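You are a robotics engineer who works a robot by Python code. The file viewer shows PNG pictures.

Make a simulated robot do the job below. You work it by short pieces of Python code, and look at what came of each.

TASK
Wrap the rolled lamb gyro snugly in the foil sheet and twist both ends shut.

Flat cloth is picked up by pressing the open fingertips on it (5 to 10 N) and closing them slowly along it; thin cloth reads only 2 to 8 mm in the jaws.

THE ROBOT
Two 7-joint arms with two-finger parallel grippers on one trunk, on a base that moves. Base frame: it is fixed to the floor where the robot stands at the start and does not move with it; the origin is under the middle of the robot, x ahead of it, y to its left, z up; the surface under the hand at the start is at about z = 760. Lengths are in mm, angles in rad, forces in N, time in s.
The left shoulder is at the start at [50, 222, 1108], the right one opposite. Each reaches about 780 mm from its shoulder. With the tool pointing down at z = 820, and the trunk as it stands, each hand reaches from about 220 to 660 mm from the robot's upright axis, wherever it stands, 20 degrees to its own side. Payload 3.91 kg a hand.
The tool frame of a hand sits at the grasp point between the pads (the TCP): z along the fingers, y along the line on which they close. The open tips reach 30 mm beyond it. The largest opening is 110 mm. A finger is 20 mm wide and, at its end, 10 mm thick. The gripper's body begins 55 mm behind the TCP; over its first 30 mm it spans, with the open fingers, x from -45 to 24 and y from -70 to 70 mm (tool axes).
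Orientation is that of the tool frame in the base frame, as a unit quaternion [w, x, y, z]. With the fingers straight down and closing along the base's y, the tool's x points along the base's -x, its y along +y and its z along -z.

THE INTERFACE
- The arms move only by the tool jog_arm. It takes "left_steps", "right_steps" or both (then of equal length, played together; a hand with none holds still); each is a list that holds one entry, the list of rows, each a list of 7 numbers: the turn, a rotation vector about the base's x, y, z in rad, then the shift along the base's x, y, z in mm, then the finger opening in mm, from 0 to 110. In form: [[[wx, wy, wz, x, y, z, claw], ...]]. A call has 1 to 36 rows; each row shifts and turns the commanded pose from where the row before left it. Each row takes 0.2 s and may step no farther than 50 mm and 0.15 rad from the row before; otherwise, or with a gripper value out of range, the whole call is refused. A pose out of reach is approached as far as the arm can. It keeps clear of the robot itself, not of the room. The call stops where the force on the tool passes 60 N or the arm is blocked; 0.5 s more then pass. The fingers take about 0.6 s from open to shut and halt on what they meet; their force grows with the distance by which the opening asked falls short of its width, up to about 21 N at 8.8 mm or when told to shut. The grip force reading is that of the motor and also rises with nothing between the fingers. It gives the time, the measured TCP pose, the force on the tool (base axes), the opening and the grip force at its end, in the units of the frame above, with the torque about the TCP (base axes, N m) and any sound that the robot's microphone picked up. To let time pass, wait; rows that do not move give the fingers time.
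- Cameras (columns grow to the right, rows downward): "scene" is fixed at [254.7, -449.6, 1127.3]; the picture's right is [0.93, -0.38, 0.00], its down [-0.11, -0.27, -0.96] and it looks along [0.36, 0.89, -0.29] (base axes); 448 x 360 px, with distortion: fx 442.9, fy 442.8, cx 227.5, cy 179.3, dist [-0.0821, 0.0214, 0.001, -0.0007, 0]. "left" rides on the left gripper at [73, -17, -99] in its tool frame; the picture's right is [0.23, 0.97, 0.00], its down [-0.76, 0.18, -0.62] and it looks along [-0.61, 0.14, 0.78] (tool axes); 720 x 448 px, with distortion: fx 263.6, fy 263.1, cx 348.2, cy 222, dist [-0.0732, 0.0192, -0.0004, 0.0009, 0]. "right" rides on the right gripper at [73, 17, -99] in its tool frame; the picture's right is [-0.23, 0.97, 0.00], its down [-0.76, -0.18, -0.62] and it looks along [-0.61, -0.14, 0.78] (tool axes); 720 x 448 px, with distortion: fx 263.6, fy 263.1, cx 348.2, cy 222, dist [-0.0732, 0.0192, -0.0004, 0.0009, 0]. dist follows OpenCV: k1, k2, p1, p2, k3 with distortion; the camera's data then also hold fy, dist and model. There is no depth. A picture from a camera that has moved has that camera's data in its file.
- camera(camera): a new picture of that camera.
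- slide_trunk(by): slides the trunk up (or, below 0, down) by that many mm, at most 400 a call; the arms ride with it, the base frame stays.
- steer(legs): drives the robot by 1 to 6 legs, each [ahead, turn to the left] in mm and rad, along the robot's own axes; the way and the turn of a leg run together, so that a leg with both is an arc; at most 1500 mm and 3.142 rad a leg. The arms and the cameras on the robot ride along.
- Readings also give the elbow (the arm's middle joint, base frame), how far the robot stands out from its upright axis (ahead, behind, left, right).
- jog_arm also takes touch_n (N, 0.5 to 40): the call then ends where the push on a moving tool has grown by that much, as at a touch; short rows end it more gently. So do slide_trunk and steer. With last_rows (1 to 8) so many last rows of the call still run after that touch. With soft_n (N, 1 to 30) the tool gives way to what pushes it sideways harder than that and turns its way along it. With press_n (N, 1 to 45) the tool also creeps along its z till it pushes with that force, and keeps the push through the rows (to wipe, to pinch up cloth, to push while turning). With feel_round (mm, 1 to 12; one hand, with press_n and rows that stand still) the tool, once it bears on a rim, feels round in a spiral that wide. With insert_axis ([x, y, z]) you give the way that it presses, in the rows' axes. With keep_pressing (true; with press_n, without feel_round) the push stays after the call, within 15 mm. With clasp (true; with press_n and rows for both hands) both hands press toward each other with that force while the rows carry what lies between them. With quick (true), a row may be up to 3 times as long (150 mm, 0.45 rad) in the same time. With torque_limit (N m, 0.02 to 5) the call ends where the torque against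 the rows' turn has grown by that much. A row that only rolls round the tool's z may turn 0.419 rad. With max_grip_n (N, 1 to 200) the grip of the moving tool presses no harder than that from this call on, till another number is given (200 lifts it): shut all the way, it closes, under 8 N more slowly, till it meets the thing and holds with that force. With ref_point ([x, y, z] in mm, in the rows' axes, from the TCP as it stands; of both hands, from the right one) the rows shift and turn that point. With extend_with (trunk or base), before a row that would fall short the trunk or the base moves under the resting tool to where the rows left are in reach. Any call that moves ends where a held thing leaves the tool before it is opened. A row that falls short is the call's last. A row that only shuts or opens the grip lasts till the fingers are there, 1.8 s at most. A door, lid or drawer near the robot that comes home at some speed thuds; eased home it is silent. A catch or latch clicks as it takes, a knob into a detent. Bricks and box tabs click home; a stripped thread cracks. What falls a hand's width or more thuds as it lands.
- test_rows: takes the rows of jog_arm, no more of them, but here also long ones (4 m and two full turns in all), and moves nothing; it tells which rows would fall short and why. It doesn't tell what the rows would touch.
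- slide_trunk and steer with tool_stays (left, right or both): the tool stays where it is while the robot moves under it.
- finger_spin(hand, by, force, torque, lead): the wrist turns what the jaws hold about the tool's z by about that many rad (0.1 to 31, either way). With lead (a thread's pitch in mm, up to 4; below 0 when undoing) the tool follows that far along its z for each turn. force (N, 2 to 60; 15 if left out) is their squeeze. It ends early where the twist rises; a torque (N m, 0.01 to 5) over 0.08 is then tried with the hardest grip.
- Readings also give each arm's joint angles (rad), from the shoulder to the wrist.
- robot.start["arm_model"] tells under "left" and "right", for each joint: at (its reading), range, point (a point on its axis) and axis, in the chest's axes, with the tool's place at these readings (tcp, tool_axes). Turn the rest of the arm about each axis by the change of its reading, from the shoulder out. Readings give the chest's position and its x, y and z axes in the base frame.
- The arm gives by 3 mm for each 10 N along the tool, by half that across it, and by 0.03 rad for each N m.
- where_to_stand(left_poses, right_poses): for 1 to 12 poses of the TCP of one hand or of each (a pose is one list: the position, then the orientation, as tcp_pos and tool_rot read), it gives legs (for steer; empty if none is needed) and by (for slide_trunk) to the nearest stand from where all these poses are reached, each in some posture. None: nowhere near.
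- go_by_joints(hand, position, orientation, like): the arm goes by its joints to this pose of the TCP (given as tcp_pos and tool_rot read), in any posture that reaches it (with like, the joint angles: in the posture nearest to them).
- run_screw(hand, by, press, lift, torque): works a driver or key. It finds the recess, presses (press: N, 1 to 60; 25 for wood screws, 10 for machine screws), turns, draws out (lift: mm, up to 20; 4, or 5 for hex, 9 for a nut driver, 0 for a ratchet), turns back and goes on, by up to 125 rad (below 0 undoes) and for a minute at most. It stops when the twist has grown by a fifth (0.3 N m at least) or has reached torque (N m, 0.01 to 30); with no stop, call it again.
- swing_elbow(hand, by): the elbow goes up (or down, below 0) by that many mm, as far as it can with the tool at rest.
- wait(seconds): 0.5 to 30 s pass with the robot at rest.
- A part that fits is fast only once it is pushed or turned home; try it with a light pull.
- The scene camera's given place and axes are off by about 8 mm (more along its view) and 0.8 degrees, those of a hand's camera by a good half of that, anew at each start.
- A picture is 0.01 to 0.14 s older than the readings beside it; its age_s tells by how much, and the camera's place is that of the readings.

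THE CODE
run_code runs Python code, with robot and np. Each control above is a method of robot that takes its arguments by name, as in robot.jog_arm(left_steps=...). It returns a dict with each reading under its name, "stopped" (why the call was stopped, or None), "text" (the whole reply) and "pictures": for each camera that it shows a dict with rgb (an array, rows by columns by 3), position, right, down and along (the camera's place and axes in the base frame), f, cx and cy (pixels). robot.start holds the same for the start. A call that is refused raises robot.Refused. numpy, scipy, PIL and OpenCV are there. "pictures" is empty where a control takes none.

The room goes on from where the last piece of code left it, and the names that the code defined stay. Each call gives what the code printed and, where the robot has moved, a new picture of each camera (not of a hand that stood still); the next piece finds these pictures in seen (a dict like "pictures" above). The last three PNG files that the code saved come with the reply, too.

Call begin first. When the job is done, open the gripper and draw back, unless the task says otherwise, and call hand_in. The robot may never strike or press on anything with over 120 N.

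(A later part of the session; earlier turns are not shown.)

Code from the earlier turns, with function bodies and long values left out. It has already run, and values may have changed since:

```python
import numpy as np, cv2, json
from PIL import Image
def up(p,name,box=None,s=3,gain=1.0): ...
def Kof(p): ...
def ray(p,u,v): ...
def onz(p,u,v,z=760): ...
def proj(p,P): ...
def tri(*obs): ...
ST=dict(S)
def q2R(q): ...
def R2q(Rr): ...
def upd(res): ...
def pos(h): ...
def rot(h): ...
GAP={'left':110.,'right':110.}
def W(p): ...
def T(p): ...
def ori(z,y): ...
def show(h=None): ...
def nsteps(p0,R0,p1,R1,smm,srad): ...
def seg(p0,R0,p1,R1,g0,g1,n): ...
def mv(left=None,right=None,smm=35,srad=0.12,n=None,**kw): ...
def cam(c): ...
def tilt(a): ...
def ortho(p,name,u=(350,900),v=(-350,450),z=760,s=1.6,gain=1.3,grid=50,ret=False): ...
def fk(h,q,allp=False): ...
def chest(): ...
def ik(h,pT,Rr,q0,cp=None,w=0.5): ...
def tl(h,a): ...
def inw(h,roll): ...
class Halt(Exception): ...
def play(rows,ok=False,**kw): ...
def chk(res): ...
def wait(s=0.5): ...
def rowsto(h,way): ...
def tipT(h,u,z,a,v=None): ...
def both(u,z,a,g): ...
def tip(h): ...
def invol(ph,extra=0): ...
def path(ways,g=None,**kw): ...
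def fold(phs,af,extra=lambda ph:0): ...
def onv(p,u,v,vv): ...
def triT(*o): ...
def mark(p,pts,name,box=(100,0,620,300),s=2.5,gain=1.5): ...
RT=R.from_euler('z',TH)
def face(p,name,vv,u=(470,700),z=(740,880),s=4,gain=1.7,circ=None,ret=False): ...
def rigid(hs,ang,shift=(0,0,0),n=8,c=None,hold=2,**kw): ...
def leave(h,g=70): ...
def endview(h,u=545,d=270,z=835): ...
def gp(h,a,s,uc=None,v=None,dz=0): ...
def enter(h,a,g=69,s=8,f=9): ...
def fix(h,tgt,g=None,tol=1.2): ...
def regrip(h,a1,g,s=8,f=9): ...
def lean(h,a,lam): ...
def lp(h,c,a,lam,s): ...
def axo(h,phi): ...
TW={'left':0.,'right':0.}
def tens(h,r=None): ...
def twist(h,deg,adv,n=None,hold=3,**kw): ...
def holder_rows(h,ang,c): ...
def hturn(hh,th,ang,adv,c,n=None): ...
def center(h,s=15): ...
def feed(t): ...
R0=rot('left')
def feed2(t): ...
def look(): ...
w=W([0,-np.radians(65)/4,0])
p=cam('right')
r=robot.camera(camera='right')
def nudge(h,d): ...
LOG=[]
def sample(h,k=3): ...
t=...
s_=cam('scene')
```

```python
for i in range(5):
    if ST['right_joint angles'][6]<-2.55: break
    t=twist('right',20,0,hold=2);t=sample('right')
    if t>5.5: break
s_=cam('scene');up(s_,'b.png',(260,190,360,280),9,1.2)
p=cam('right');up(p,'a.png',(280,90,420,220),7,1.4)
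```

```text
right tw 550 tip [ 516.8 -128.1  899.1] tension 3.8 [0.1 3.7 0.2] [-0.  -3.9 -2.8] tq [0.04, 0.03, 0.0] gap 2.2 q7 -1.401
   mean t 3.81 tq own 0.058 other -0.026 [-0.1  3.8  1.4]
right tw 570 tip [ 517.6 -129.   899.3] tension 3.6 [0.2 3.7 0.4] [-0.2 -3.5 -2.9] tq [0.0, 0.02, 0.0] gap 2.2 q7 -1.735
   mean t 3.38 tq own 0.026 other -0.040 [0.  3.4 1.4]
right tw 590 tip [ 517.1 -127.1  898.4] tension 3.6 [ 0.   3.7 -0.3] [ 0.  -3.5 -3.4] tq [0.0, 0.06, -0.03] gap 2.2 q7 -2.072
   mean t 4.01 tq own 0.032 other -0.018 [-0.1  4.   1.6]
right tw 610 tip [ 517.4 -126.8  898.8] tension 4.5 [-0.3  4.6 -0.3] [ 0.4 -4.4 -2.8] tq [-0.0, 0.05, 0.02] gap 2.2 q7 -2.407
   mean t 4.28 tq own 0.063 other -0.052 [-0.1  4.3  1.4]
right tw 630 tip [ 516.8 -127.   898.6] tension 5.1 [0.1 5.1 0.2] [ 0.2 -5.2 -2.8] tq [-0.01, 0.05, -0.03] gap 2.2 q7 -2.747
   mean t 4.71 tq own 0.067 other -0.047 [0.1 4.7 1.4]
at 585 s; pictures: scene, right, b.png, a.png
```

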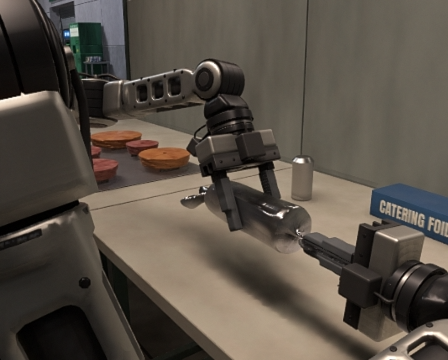

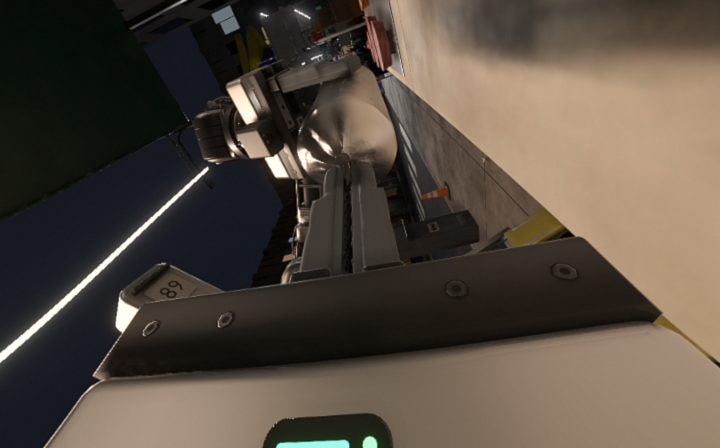

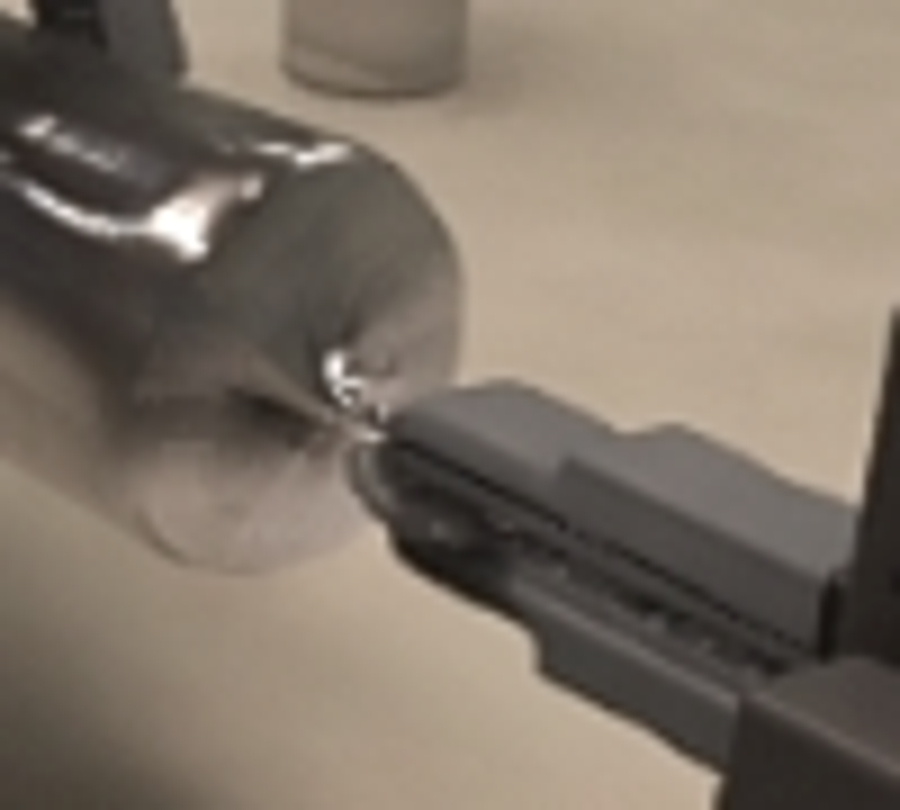

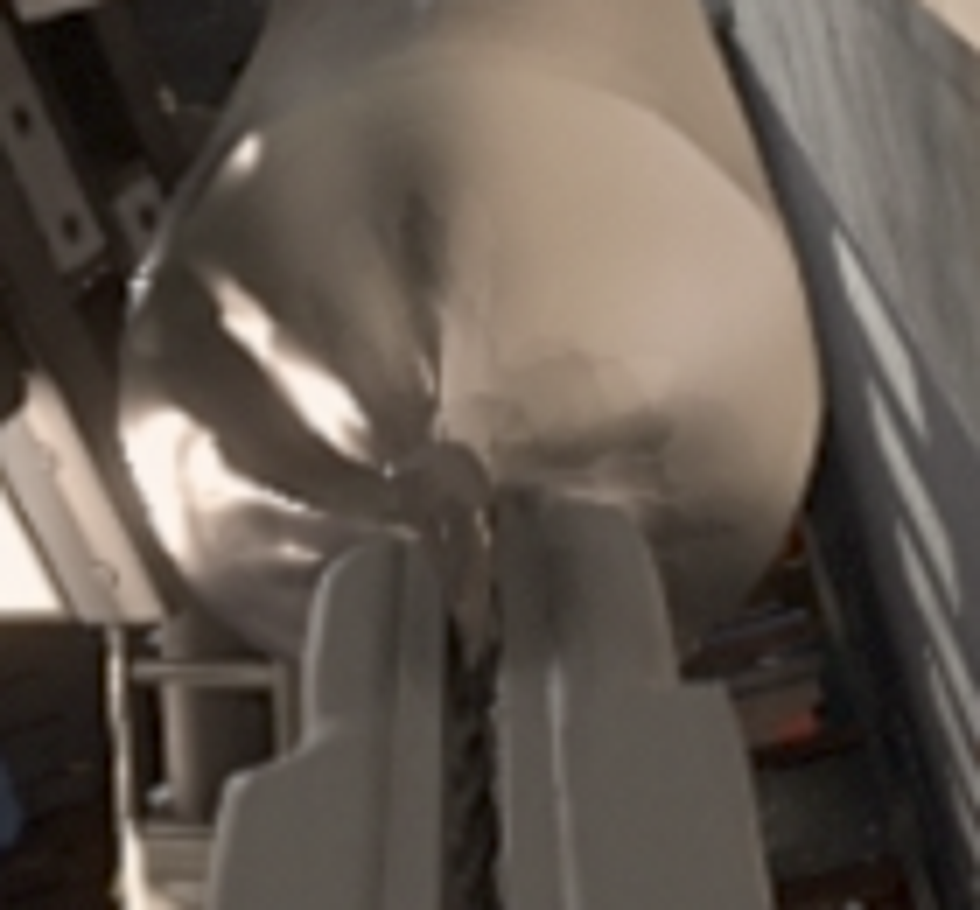

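```python
d=W([0,2,0])
r=play({'right':[[0,0,0,*d,0]]*3+[[0,0,0,0,0,0,0]]*3});print(tens('right',r))
play({'right':[[0,0,0,0,0,0,g] for g in (4,7,10,13,13,13)]})
d=W([0,-8,0])
r=play({'right':[[0,0,0,*d,13]]*5+[[0,0,0,0,0,0,13]]*2})
show()
r=play({'right':[[0,0,0,*W([0,-4,0]),g] for g in (16,30,50,70,80)]+[[0,0,0,0,0,0,90]]*2})
ims=[];PV=[]
look()
for k in range(3):
    w=W([0,np.radians(88)/5,0])
    play({'right':[[*w,0,0,0,90]]*5})
    look()
show()
A=[face(p,None,-140,u=(470,570),z=(850,950),s=4,gain=1.5,ret=True) for p in PV]
B=[face(p,None,-105,u=(470,570),z=(850,950),s=4,gain=1.5,ret=True) for p in PV]
Image.fromarray(np.vstack([np.hstack(A),np.hstack(B)])).save('a.png')
s_=cam('scene');up(s_,'b.png',(160,140,448,330),4,1.2)
```

```text
(1.1248899485036326, array([0.3, 1.2, 0.1]), array([-0.3, -1.1, -2.8]))
left T [521.1  -3.1 907.5] z [-0.0, -0.47, -0.88] y [1.0, -0.01, -0.0] gap 61.5 gf 12.2 F [-1.   0.2 -3.1] tq [0.02, -0.01, 0.02] q [1.24, 0.41, -1.29, 1.78, 1.46, -1.31, -0.35]
right T [ 517.6 -192.7  899.7] z [-0.0, 1.0, 0.0] y [-0.09, 0.0, -1.0] gap 13.1 gf 0.1 F [0.5 0.7 0.2] tq [0.01, 0.04, -0.02] q [0.16, 0.34, 0.3, 1.6, 1.92, -1.79, -2.76]
left T [521.1  -3.2 907.5] z [-0.0, -0.47, -0.88] y [1.0, -0.01, -0.0] gap 61.5 gf 12.0 F [-0.1  0.2 -2.9] tq [0.03, -0.03, 0.0] q [1.24, 0.41, -1.29, 1.78, 1.46, -1.31, -0.35]
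right T [ 518.2 -213.4  898.2] z [-0.01, 1.0, 0.0] y [1.0, 0.01, 0.01] gap 89.7 gf 0.0 F [0.6 0.3 0.6] tq [0.0, 0.02, -0.02] q [0.15, 0.96, -0.3, 1.56, 2.56, -1.36, 1.45]
at 602 s; pictures: scene, right, a.png, b.png
```

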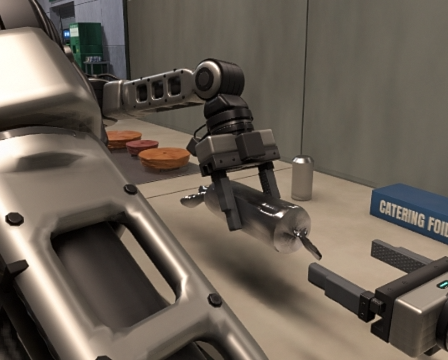

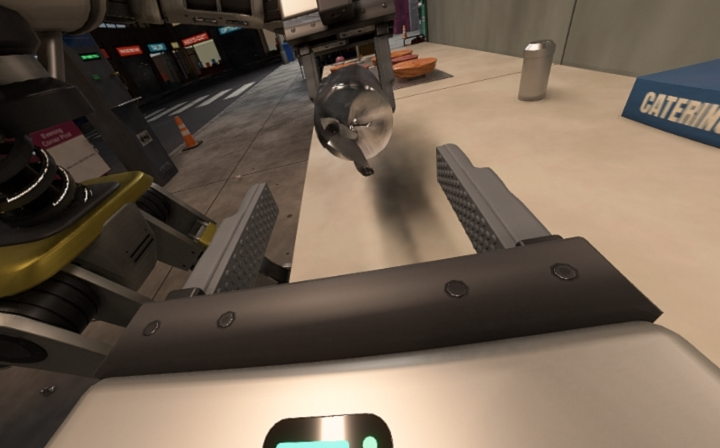

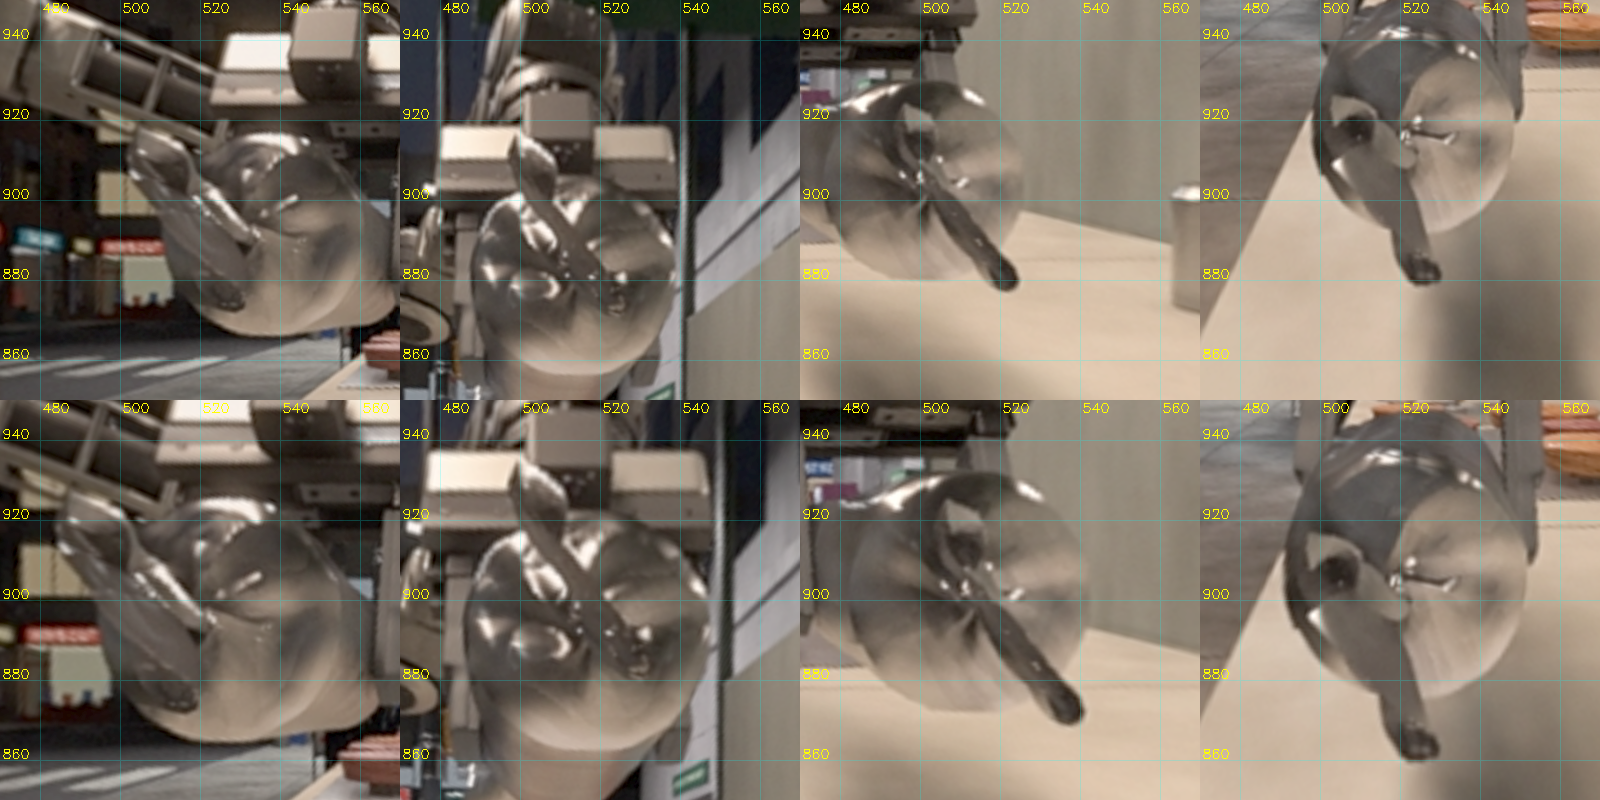

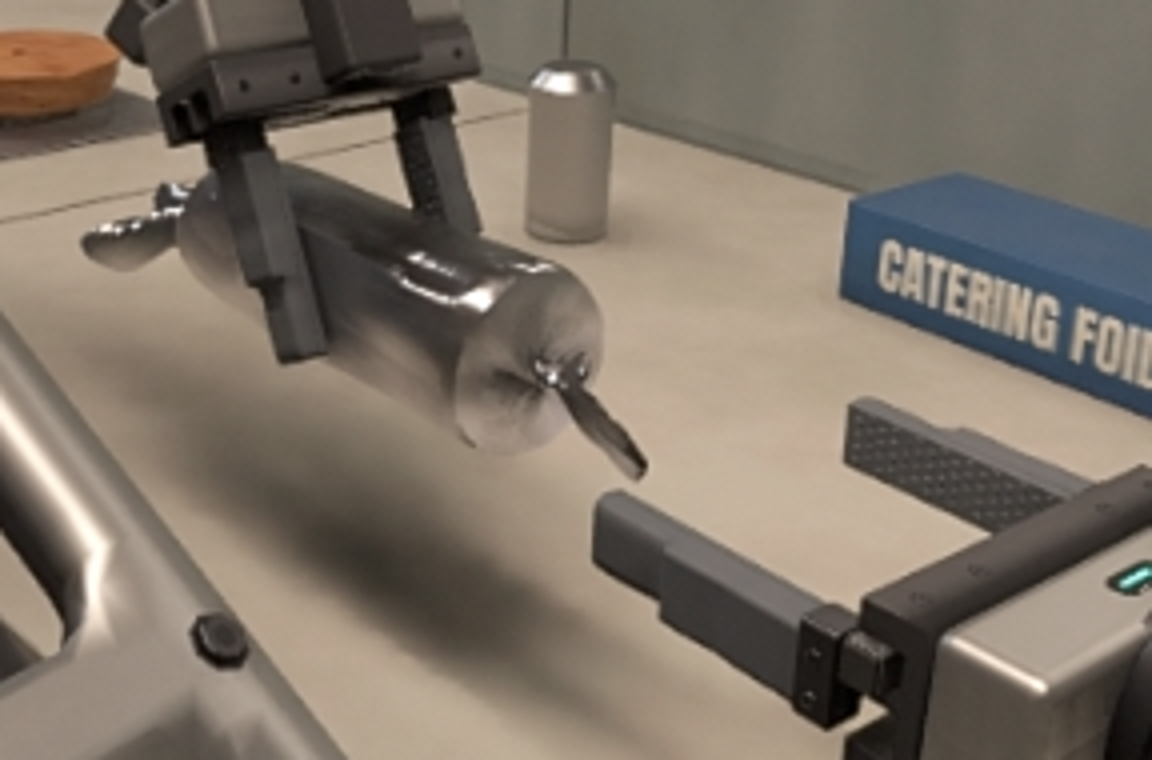

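```python
p=cam('left');up(p,'a.png',None,1.6,1.4)
```

```text
at 602 s; pictures: a.png
```

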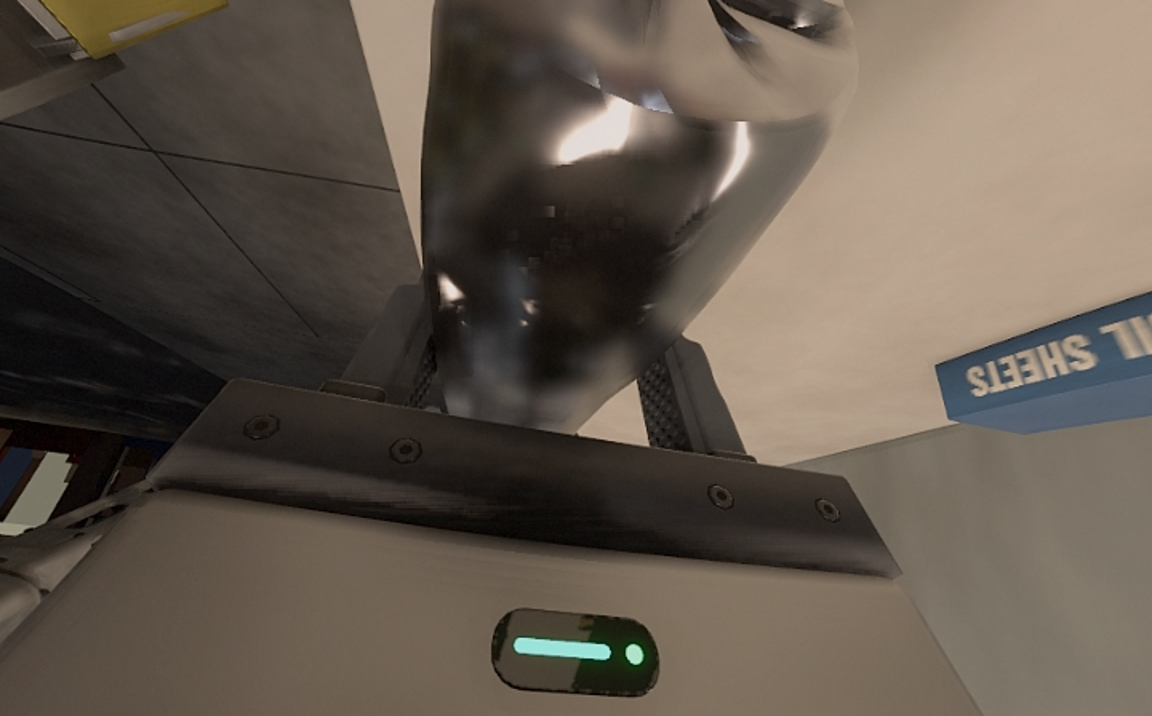

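```python
mv(right=([520,-250,920],None,90))
w=W([0,-np.radians(180)/9,0]);play({'right':[[*w,0,0,0,90]]*9})
z_,Rr=lean('right',0,35)
mv(right=([520,-215,925],Rr,90),smm=30,srad=0.12)
show('right')
mv(left=([524,-3.5,815],R0,None),smm=18)
wait(0.5);show('left')
r=play({'left':[[0,0,0,0,0,-2.5,GAP['left']]]*9},ok=True,touch_n=2.0)
r=upd(robot.wait(seconds=0.6));print(T(r['left_mean force']));show('left');print(tip('left'))
s_=cam('scene');up(s_,'b.png',(160,140,448,360),4,1.2)
```

```text
right T [ 519.1 -215.4  926.2] z [-0.0, 0.57, -0.82] y [-1.0, 0.0, 0.0] gap 89.7 gf 0.0 F [ 0.2 -1.  -0.1] tq [0.01, 0.0, 0.01] q [0.45, 0.89, -0.17, 1.95, 1.6, -1.73, -0.87]
left T [523.3  -4.5 816.8] z [-0.0, -0.47, -0.88] y [1.0, -0.01, -0.0] gap 61.5 gf 12.1 F [-0.7 -0.2 -2.8] tq [-0.01, 0.01, -0.04] q [1.09, 0.4, -1.39, 1.67, 1.34, -1.15, -0.45]
stopped: stopped in row 8 (left hand): the force on the tool changed by as much as was asked; the commanded pose now lies on the row's line, as far along as the tool got
[-0.3  0.1 -2. ]
left T [521.9  -5.6 800.1] z [-0.0, -0.47, -0.88] y [1.0, -0.01, -0.0] gap 61.5 gf 12.1 F [ 0.9  0.8 -2.2] tq [0.07, 0.0, 0.01] q [1.07, 0.39, -1.4, 1.65, 1.32, -1.13, -0.46]
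[521.8 -19.7 773.6]
at 612 s; pictures: scene, right, left, b.png
```

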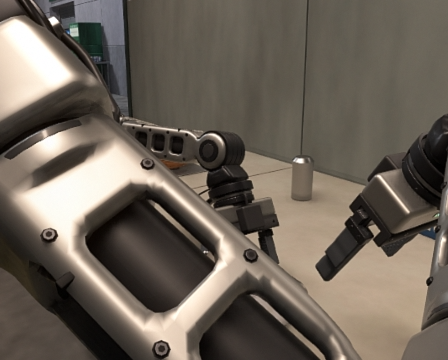

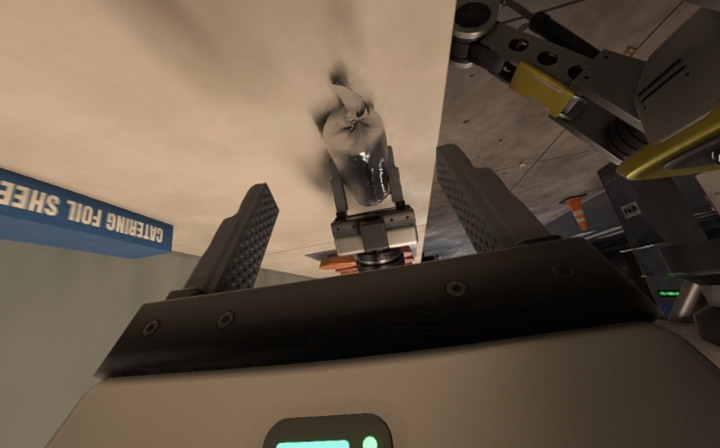

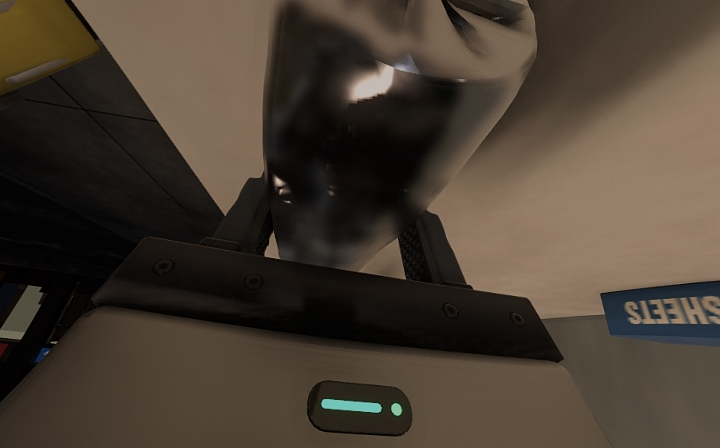

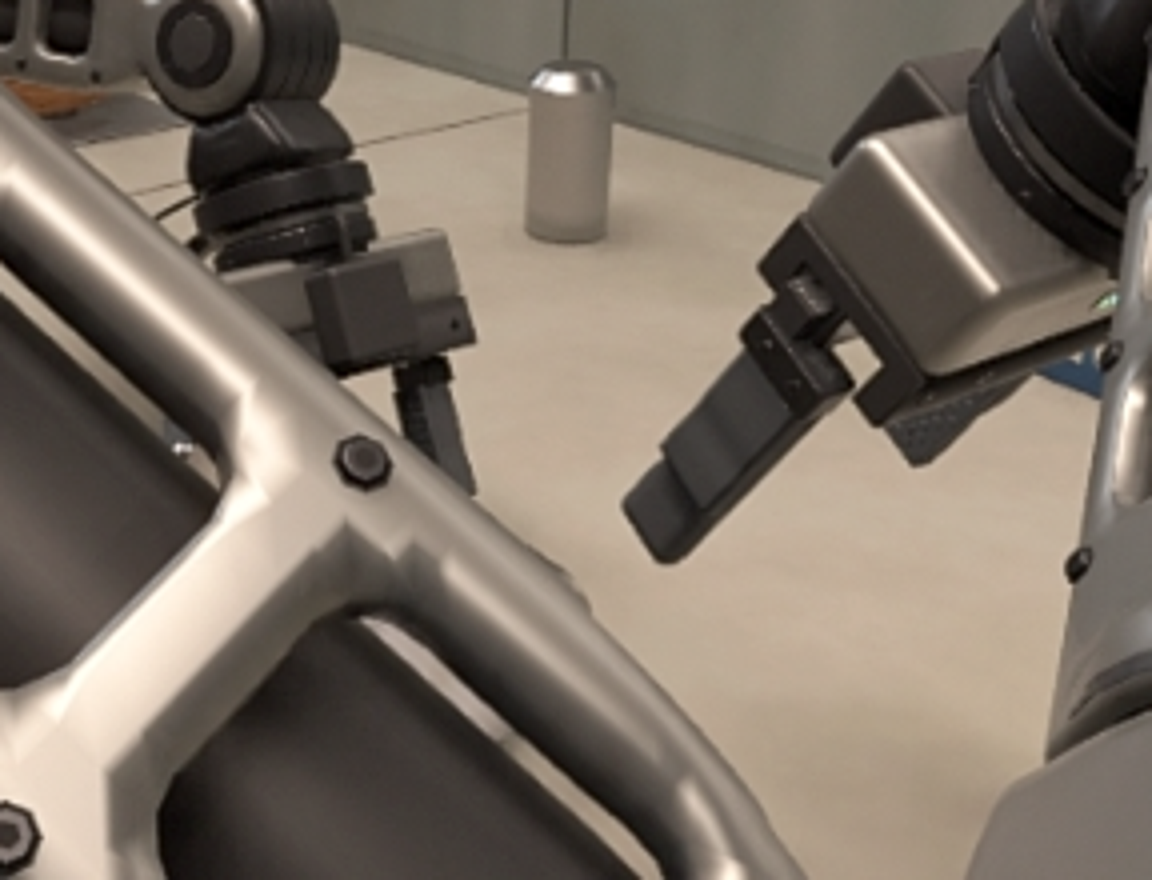

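```python
r=play({'left':[[0,0,0,0,0,-0.8,GAP['left']]]*2+[[0,0,0,0,0,0,GAP['left']]]*3});print(T(r['left_mean force']),tip('left'))
r=play({'left':[[0,0,0,0,0,0,g] for g in (62,64,66,68,70,72,72,72)]});print(T(r['left_mean force']))
r=play({'left':[[0,0,0,0,0,0,g] for g in (76,82,88,88,88,88)]});print(T(r['left_mean force']))
show('left')
p=cam('right');up(p,'a.png',(270,40,450,280),4,1.3)
```

```text
[0.9 0.2 1.3] [521.5 -17.7 773.7]
[-0.  -0.2 -0.2]
[-0.2 -0.3  0.1]
left T [521.7  -3.2 801. ] z [-0.0, -0.47, -0.88] y [1.0, -0.0, -0.0] gap 87.9 gf 0.0 F [-0.5  0.1 -0.2] tq [0.01, -0.03, 0.01] q [1.06, 0.4, -1.4, 1.66, 1.32, -1.13, -0.46]
at 618 s; pictures: scene, left, a.png
```

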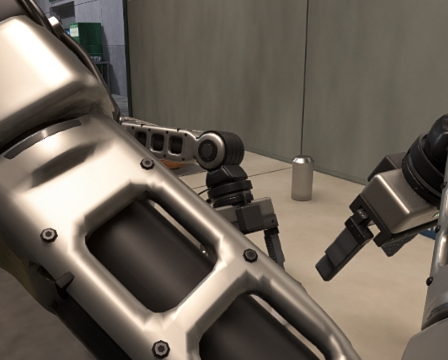

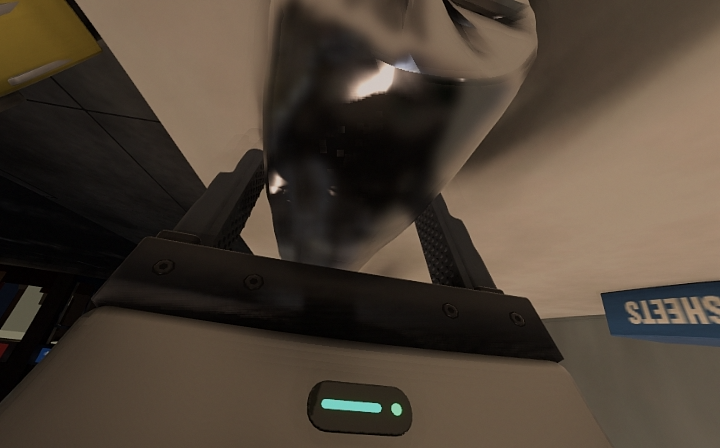

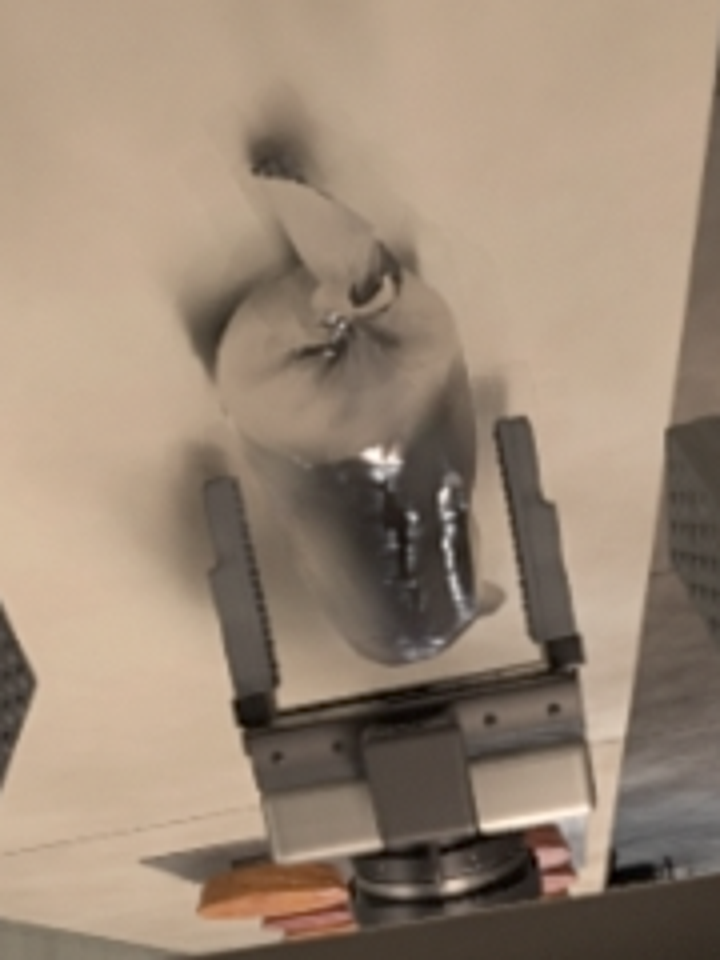

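```python
p0=T(pos('left'));zt=T(rot('left').apply([0,0,1]))
path({'left':[(p0-zt*s+[0,0,s*0.25],R0,90) for s in (8,20,40,60,80)]})
mv(left=([523,75,905],lean('left',0,12)[1],100),smm=25);wait(0.5)
pl=cam('left');pr=cam('right')
A=ortho(pl,None,u=(450,600),v=(-190,190),z=792,s=3.2,gain=1.5,grid=50,ret=True)
B=ortho(pr,None,u=(450,600),v=(-190,190),z=792,s=3.2,gain=1.5,grid=50,ret=True)
Image.fromarray(np.vstack([A,B])).save('a.png')
up(pl,'b.png',(200,0,520,290),3.2,1.5)
show()
```

```text
left T [522.7  74.6 906.7] z [-0.0, -0.21, -0.98] y [1.0, 0.0, -0.0] gap 100.2 gf 0.0 F [-0.2 -0.6  0.3] tq [0.01, 0.01, -0.02] q [1.32, 0.51, -1.34, 1.82, 1.46, -1.53, -0.36]
right T [ 518.9 -215.4  926.2] z [0.0, 0.57, -0.82] y [-1.0, 0.0, -0.0] gap 89.7 gf 0.2 F [ 0.2 -0.   0.4] tq [0.01, -0.03, 0.0] q [0.44, 0.89, -0.17, 1.95, 1.6, -1.73, -0.87]
at 621 s; pictures: scene, left, a.png, b.png
```

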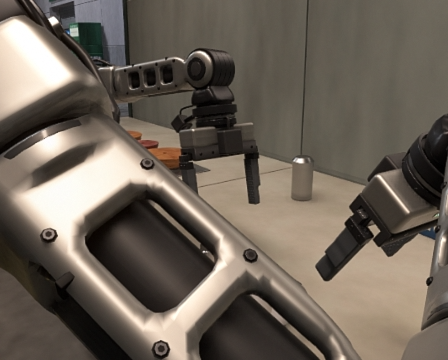

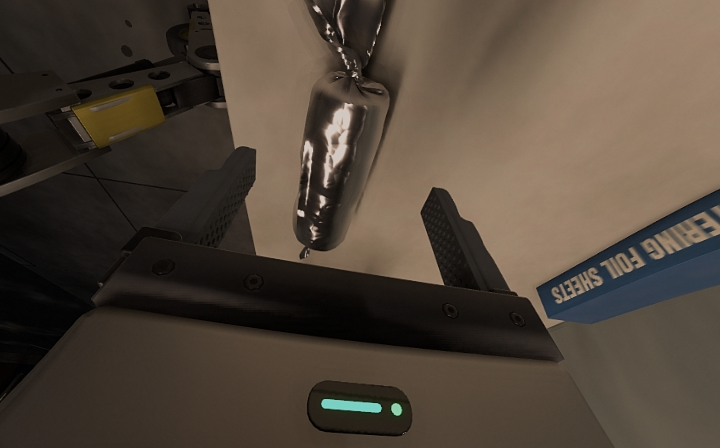

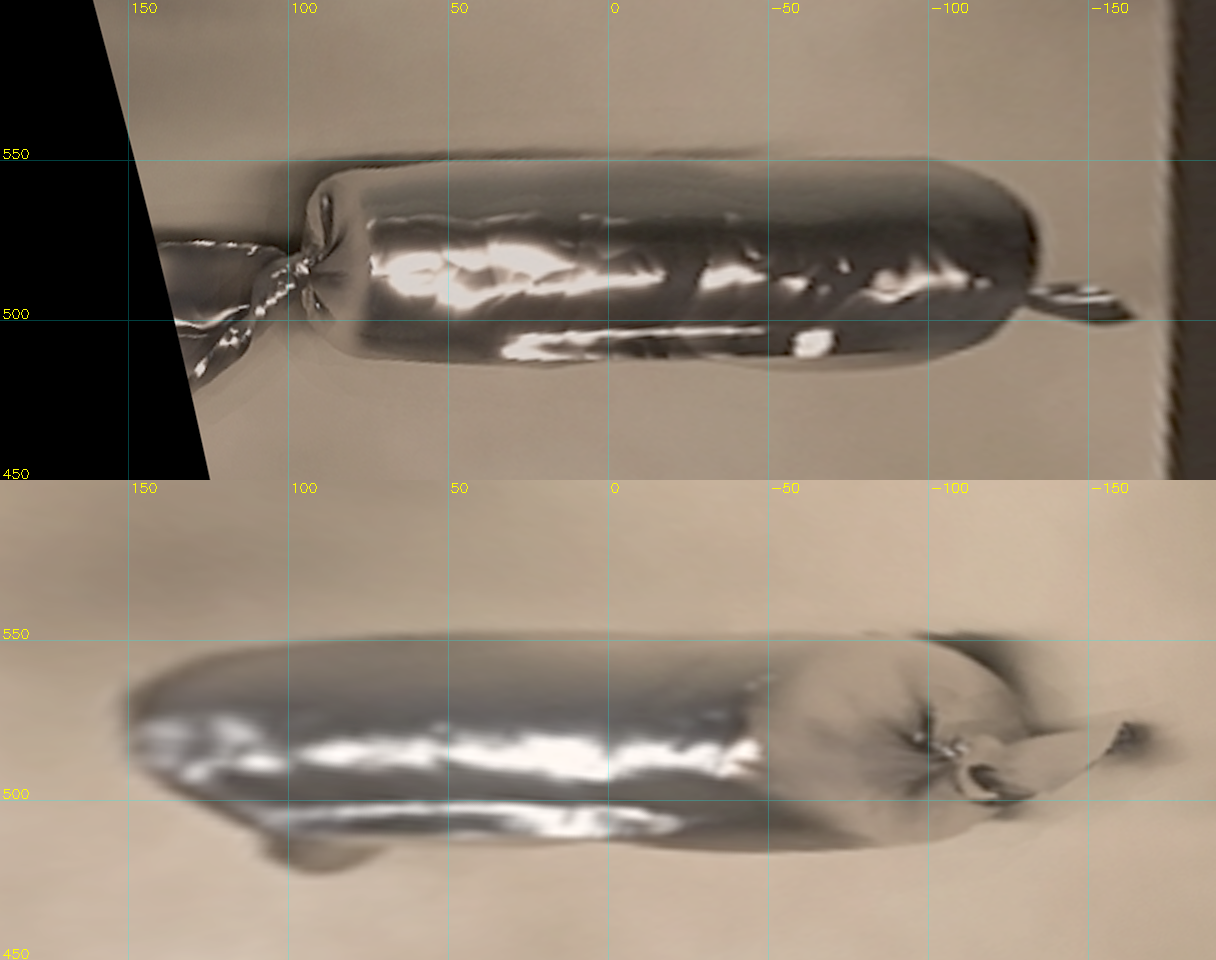

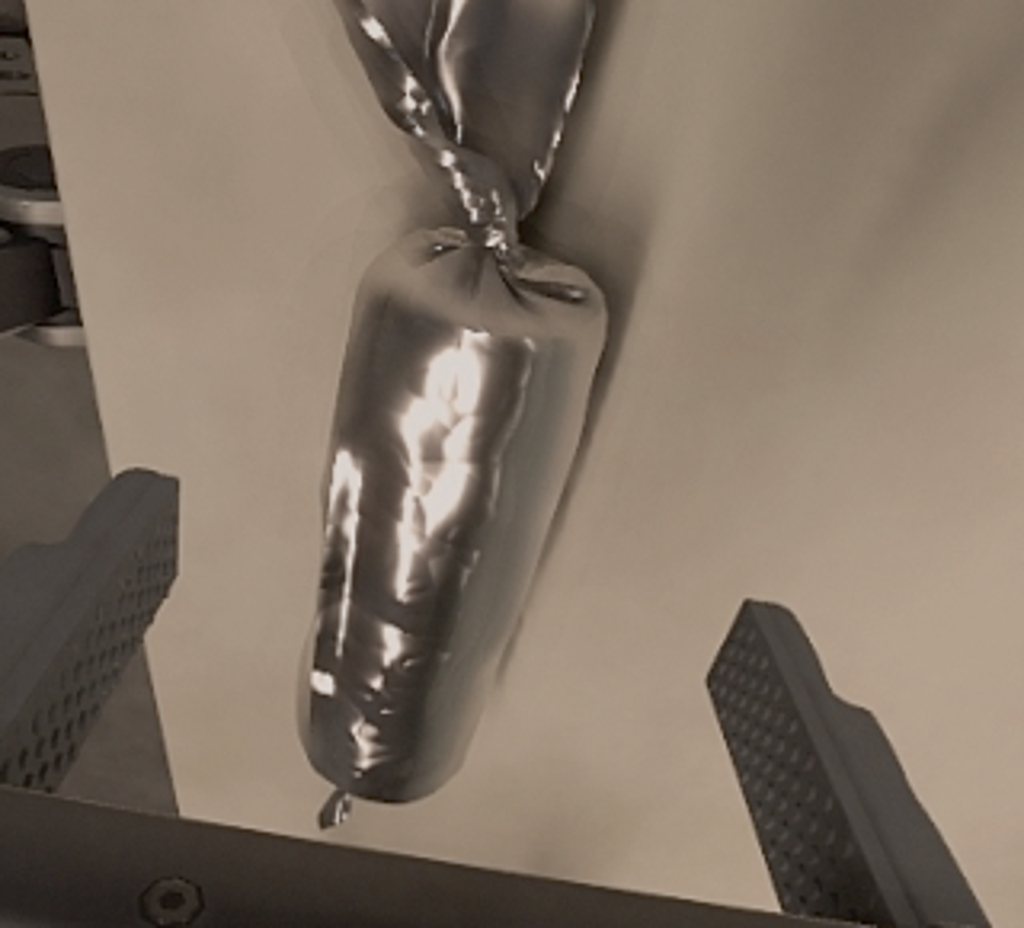

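```python
c=[519.5,3,792]
mv(left=([520,245,925],lean('left',0,35)[1],90),right=(*lp('right',c,0,28,-75),90),smm=35)
wait(0.5);fix('right',lp('right',c,0,28,-75))
p=cam('right');ortho(p,'a.png',u=(450,600),v=(-190,190),z=792,s=3.2,gain=1.5,grid=50)
show()
```

```text
left T [520.5 246.3 921. ] z [0.0, -0.57, -0.82] y [1.0, -0.0, 0.01] gap 90.1 gf 0.0 F [0.8 0.5 0. ] tq [-0.03, 0.01, 0.01] q [1.1, 1.11, -1.09, 1.82, 1.89, -1.34, -1.02]
right T [521.5 -45.5 883.4] z [-0.01, 0.47, -0.88] y [-1.0, -0.0, 0.01] gap 89.7 gf 0.0 F [-0.4 -0.2  0. ] tq [0.01, -0.01, 0.03] q [0.68, 0.5, -0.64, 1.96, 1.19, -1.71, -0.51]
at 624 s; pictures: scene, right, left, a.png
```

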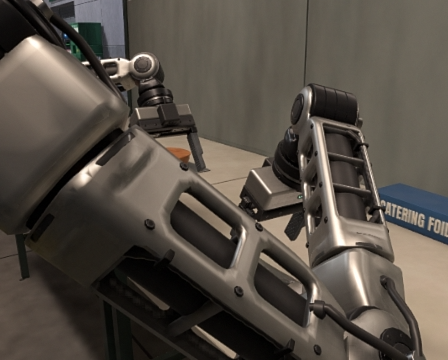

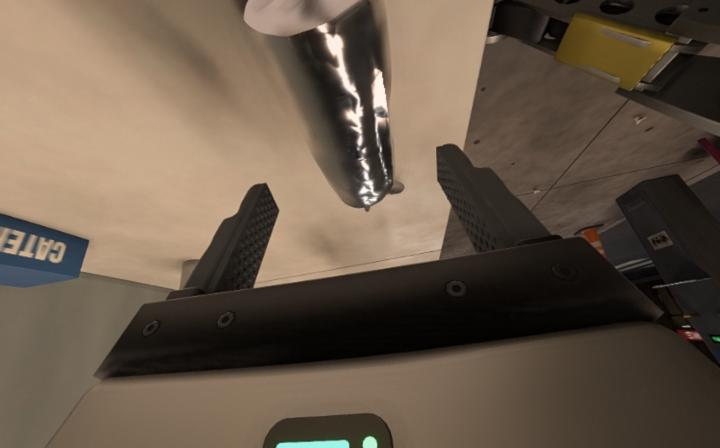

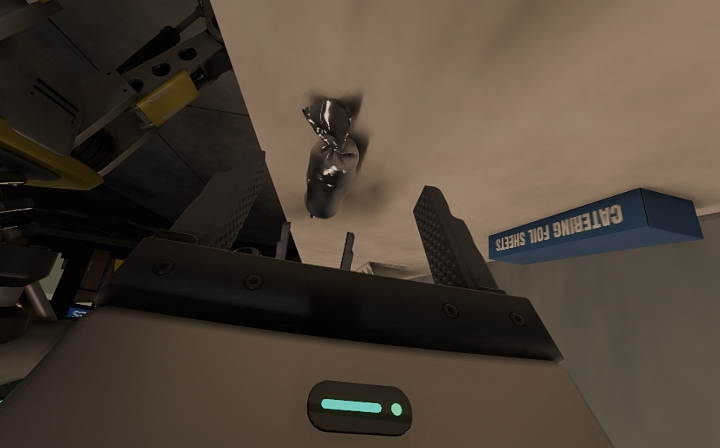

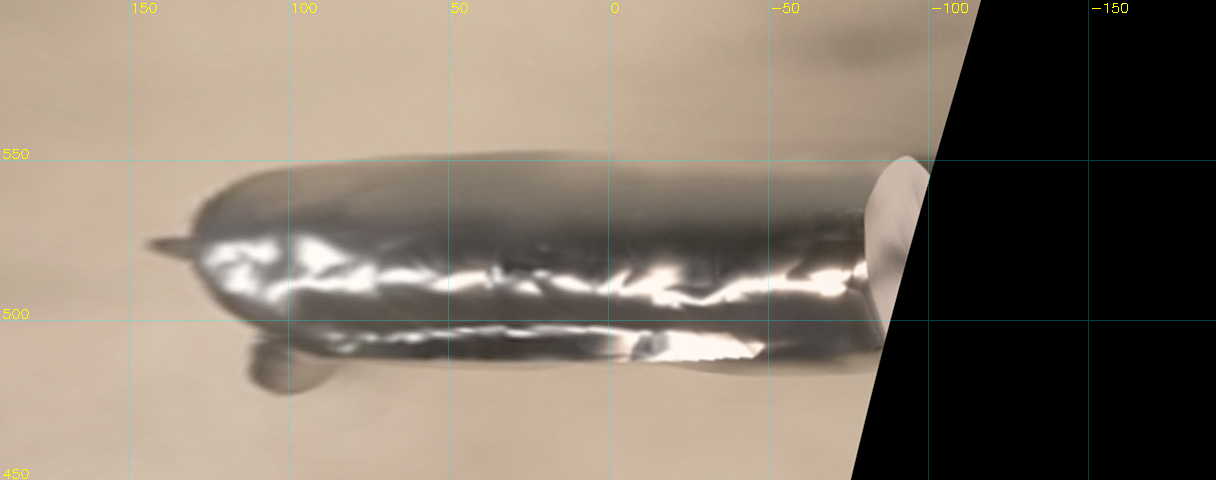

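```python
c=[519.5,3,792]
path({'right':[(*lp('right',c,0,28,s),g) for s,g in((-55,90),(-35,90),(-18,88),(-4,86),(8,84),(16,82),(21,80),(21,80),(21,80))]})
fix('right',lp('right',c,0,28,21));show('right');print(tip('right'))
r=play({'right':[[0,0,0,0,0,0,g] for g in (74,68,64,60,50,40,40,40,40,40)]},max_grip_n=15)
show('right');print(T(r['right_mean force']))
R0r=rot('right')
r=play({'right':[[0,0,0,0,0,dz,40] for dz in (3,5,8)]+[[0,0,0,0,0,0,40]]*3});show('right');print(T(r['right_mean force']))
```

```text
right T [520.8  -2.3 799.5] z [-0.0, 0.47, -0.88] y [-1.0, 0.0, 0.0] gap 79.8 gf 0.0 F [0.6 0.5 0.1] tq [0.01, 0.02, 0.01] q [0.58, 0.41, -0.78, 1.81, 1.0, -1.51, -0.59]
[520.7  11.7 773. ]
right T [521.   -2.3 799.8] z [0.0, 0.47, -0.88] y [-1.0, 0.0, -0.0] gap 61.8 gf 12.5 F [ 0.3 -0.1  0. ] tq [-0.01, 0.0, 0.03] q [0.58, 0.41, -0.78, 1.81, 1.0, -1.51, -0.59]
[0.2 0.  0.2]
right T [522.1  -1.8 815.5] z [0.0, 0.47, -0.88] y [-1.0, 0.0, -0.0] gap 61.8 gf 12.7 F [ 0.6 -0.3 -2.6] tq [0.0, -0.01, 0.0] q [0.59, 0.39, -0.76, 1.83, 1.01, -1.56, -0.57]
[-0.1  0.2 -2.9]
at 630 s; pictures: scene, right
```

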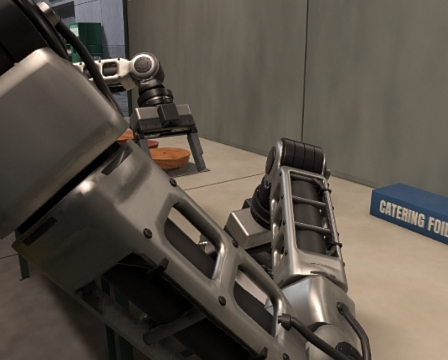

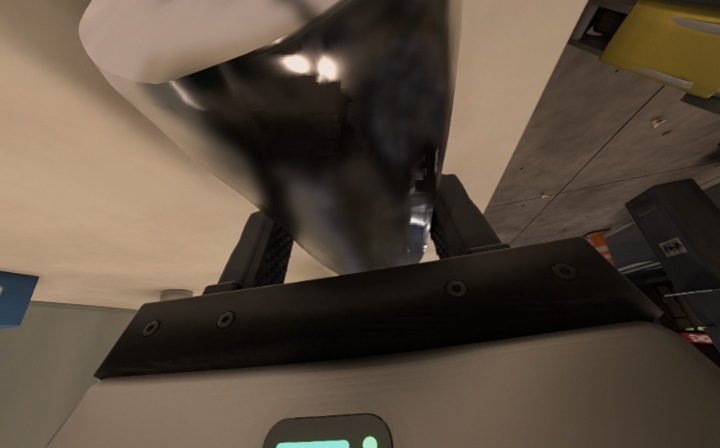

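```python
mv(right=([521,-2,907],R0r,None),left=([520,235,920],axo('left',0),90),smm=14,srad=0.13)
mv(left=([518,212,899],axo('left',0),90))
PV=[]
def lookL():
    wait(0.5);PV.append(cam('left'))
lookL()
for k in range(2):
    w=W([0,np.radians(90)/5,0]);play({'left':[[*w,0,0,0,90]]*5});lookL()
show()
A=[face(p,None,145,u=(460,570),z=(850,950),s=4.5,gain=1.7,ret=True) for p in PV]
B=[face(p,None,97,u=(460,570),z=(850,950),s=4.5,gain=1.7,ret=True) for p in PV]
Image.fromarray(np.vstack([np.hstack(A),np.hstack(B)])).save('a.png')
```

```text
left T [519.6 209.9 901.3] z [-0.01, -1.0, 0.0] y [-1.0, 0.01, 0.0] gap 90.1 gf 0.0 F [0.1 0.1 0. ] tq [0.0, 0.02, -0.02] q [0.46, 0.87, -0.63, 1.48, 2.56, -1.32, 1.48]
right T [520.6  -2.4 905.7] z [0.0, 0.47, -0.88] y [-1.0, 0.0, -0.0] gap 61.8 gf 12.4 F [-0.1 -0.4 -2.5] tq [0.02, 0.01, 0.02] q [0.76, 0.36, -0.69, 1.93, 1.14, -1.75, -0.42]
at 637 s; pictures: scene, right, left, a.png
```

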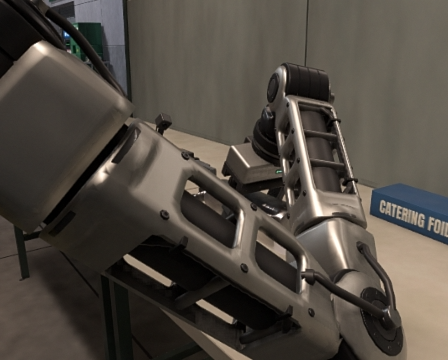

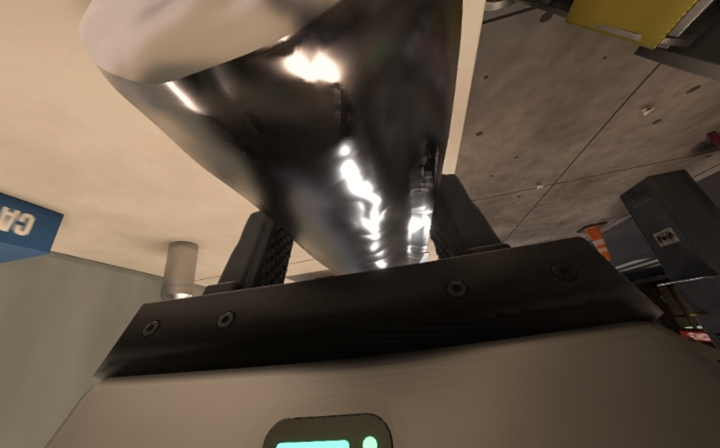

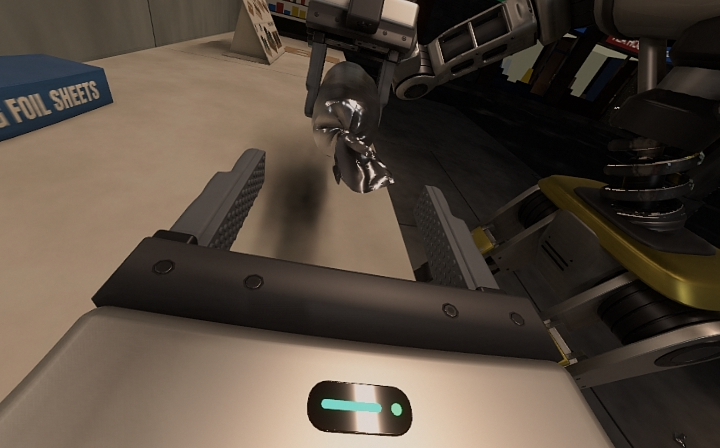

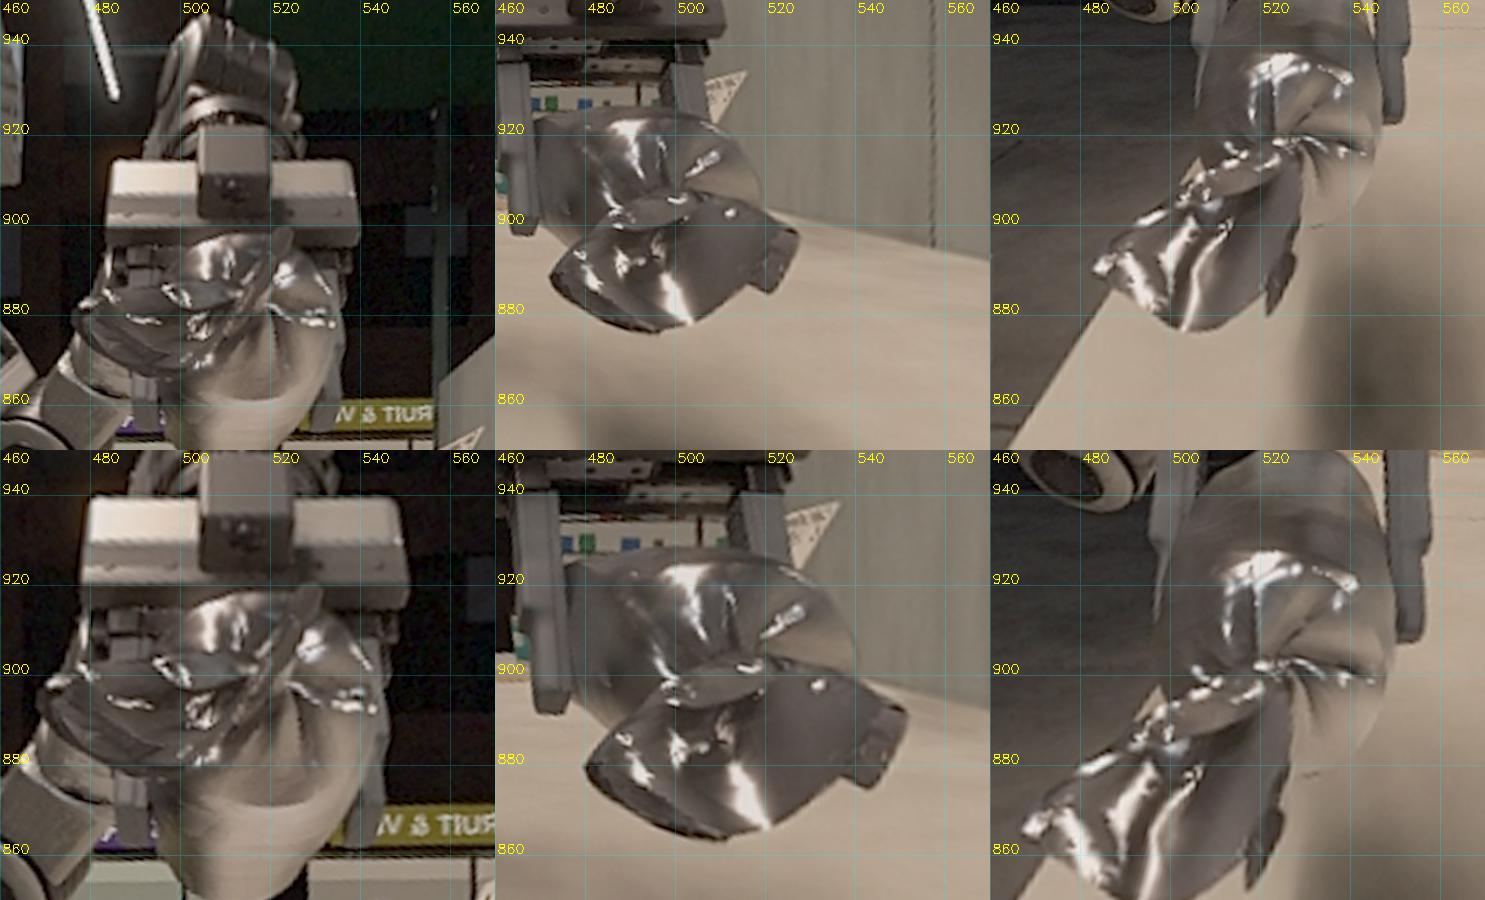

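```python
w=W([0,np.radians(55)/4,0]);play({'left':[[*w,0,0,0,90]]*4})
mv(left=([511,200,890],axo('left',235),84))
mv(left=([511,147,890],axo('left',235),80),smm=15);wait(0.5)
p=cam('left');up(p,'a.png',(200,40,520,300),3,1.6)
show('left')
r=play({'left':[[0,0,0,0,0,0,g] for g in (60,48,38,30,22,16,10,5,0,0,0,0,0)]},max_grip_n=20)
show();print(tens('left',r))
p=cam('left');up(p,'b.png',(200,40,520,300),3,1.6)
```

```text
left T [513.5 146.3 888.2] z [0.01, -1.0, 0.0] y [-0.58, -0.0, 0.81] gap 79.9 gf 0.1 F [-0.2 -0.3  0.8] tq [0.0, -0.01, 0.02] q [0.48, 0.82, -0.74, 1.59, 2.52, -1.12, 2.42]
left T [513.3 146.4 888.2] z [0.0, -1.0, 0.0] y [-0.58, -0.0, 0.82] gap 2.0 gf 20.8 F [-0.1  0.  -0.5] tq [-0.04, -0.04, 0.01] q [0.48, 0.82, -0.74, 1.59, 2.52, -1.12, 2.43]
right T [520.6  -2.4 905.7] z [0.0, 0.47, -0.88] y [-1.0, 0.0, -0.0] gap 61.8 gf 13.0 F [ 0.4  0.5 -2.5] tq [-0.01, 0.0, 0.05] q [0.76, 0.36, -0.69, 1.93, 1.14, -1.75, -0.42]
(-0.020767058957613264, array([-0.,  0.,  0.]), array([-0.1, -0. , -3. ]))
at 650 s; pictures: scene, left, a.png, b.png
```

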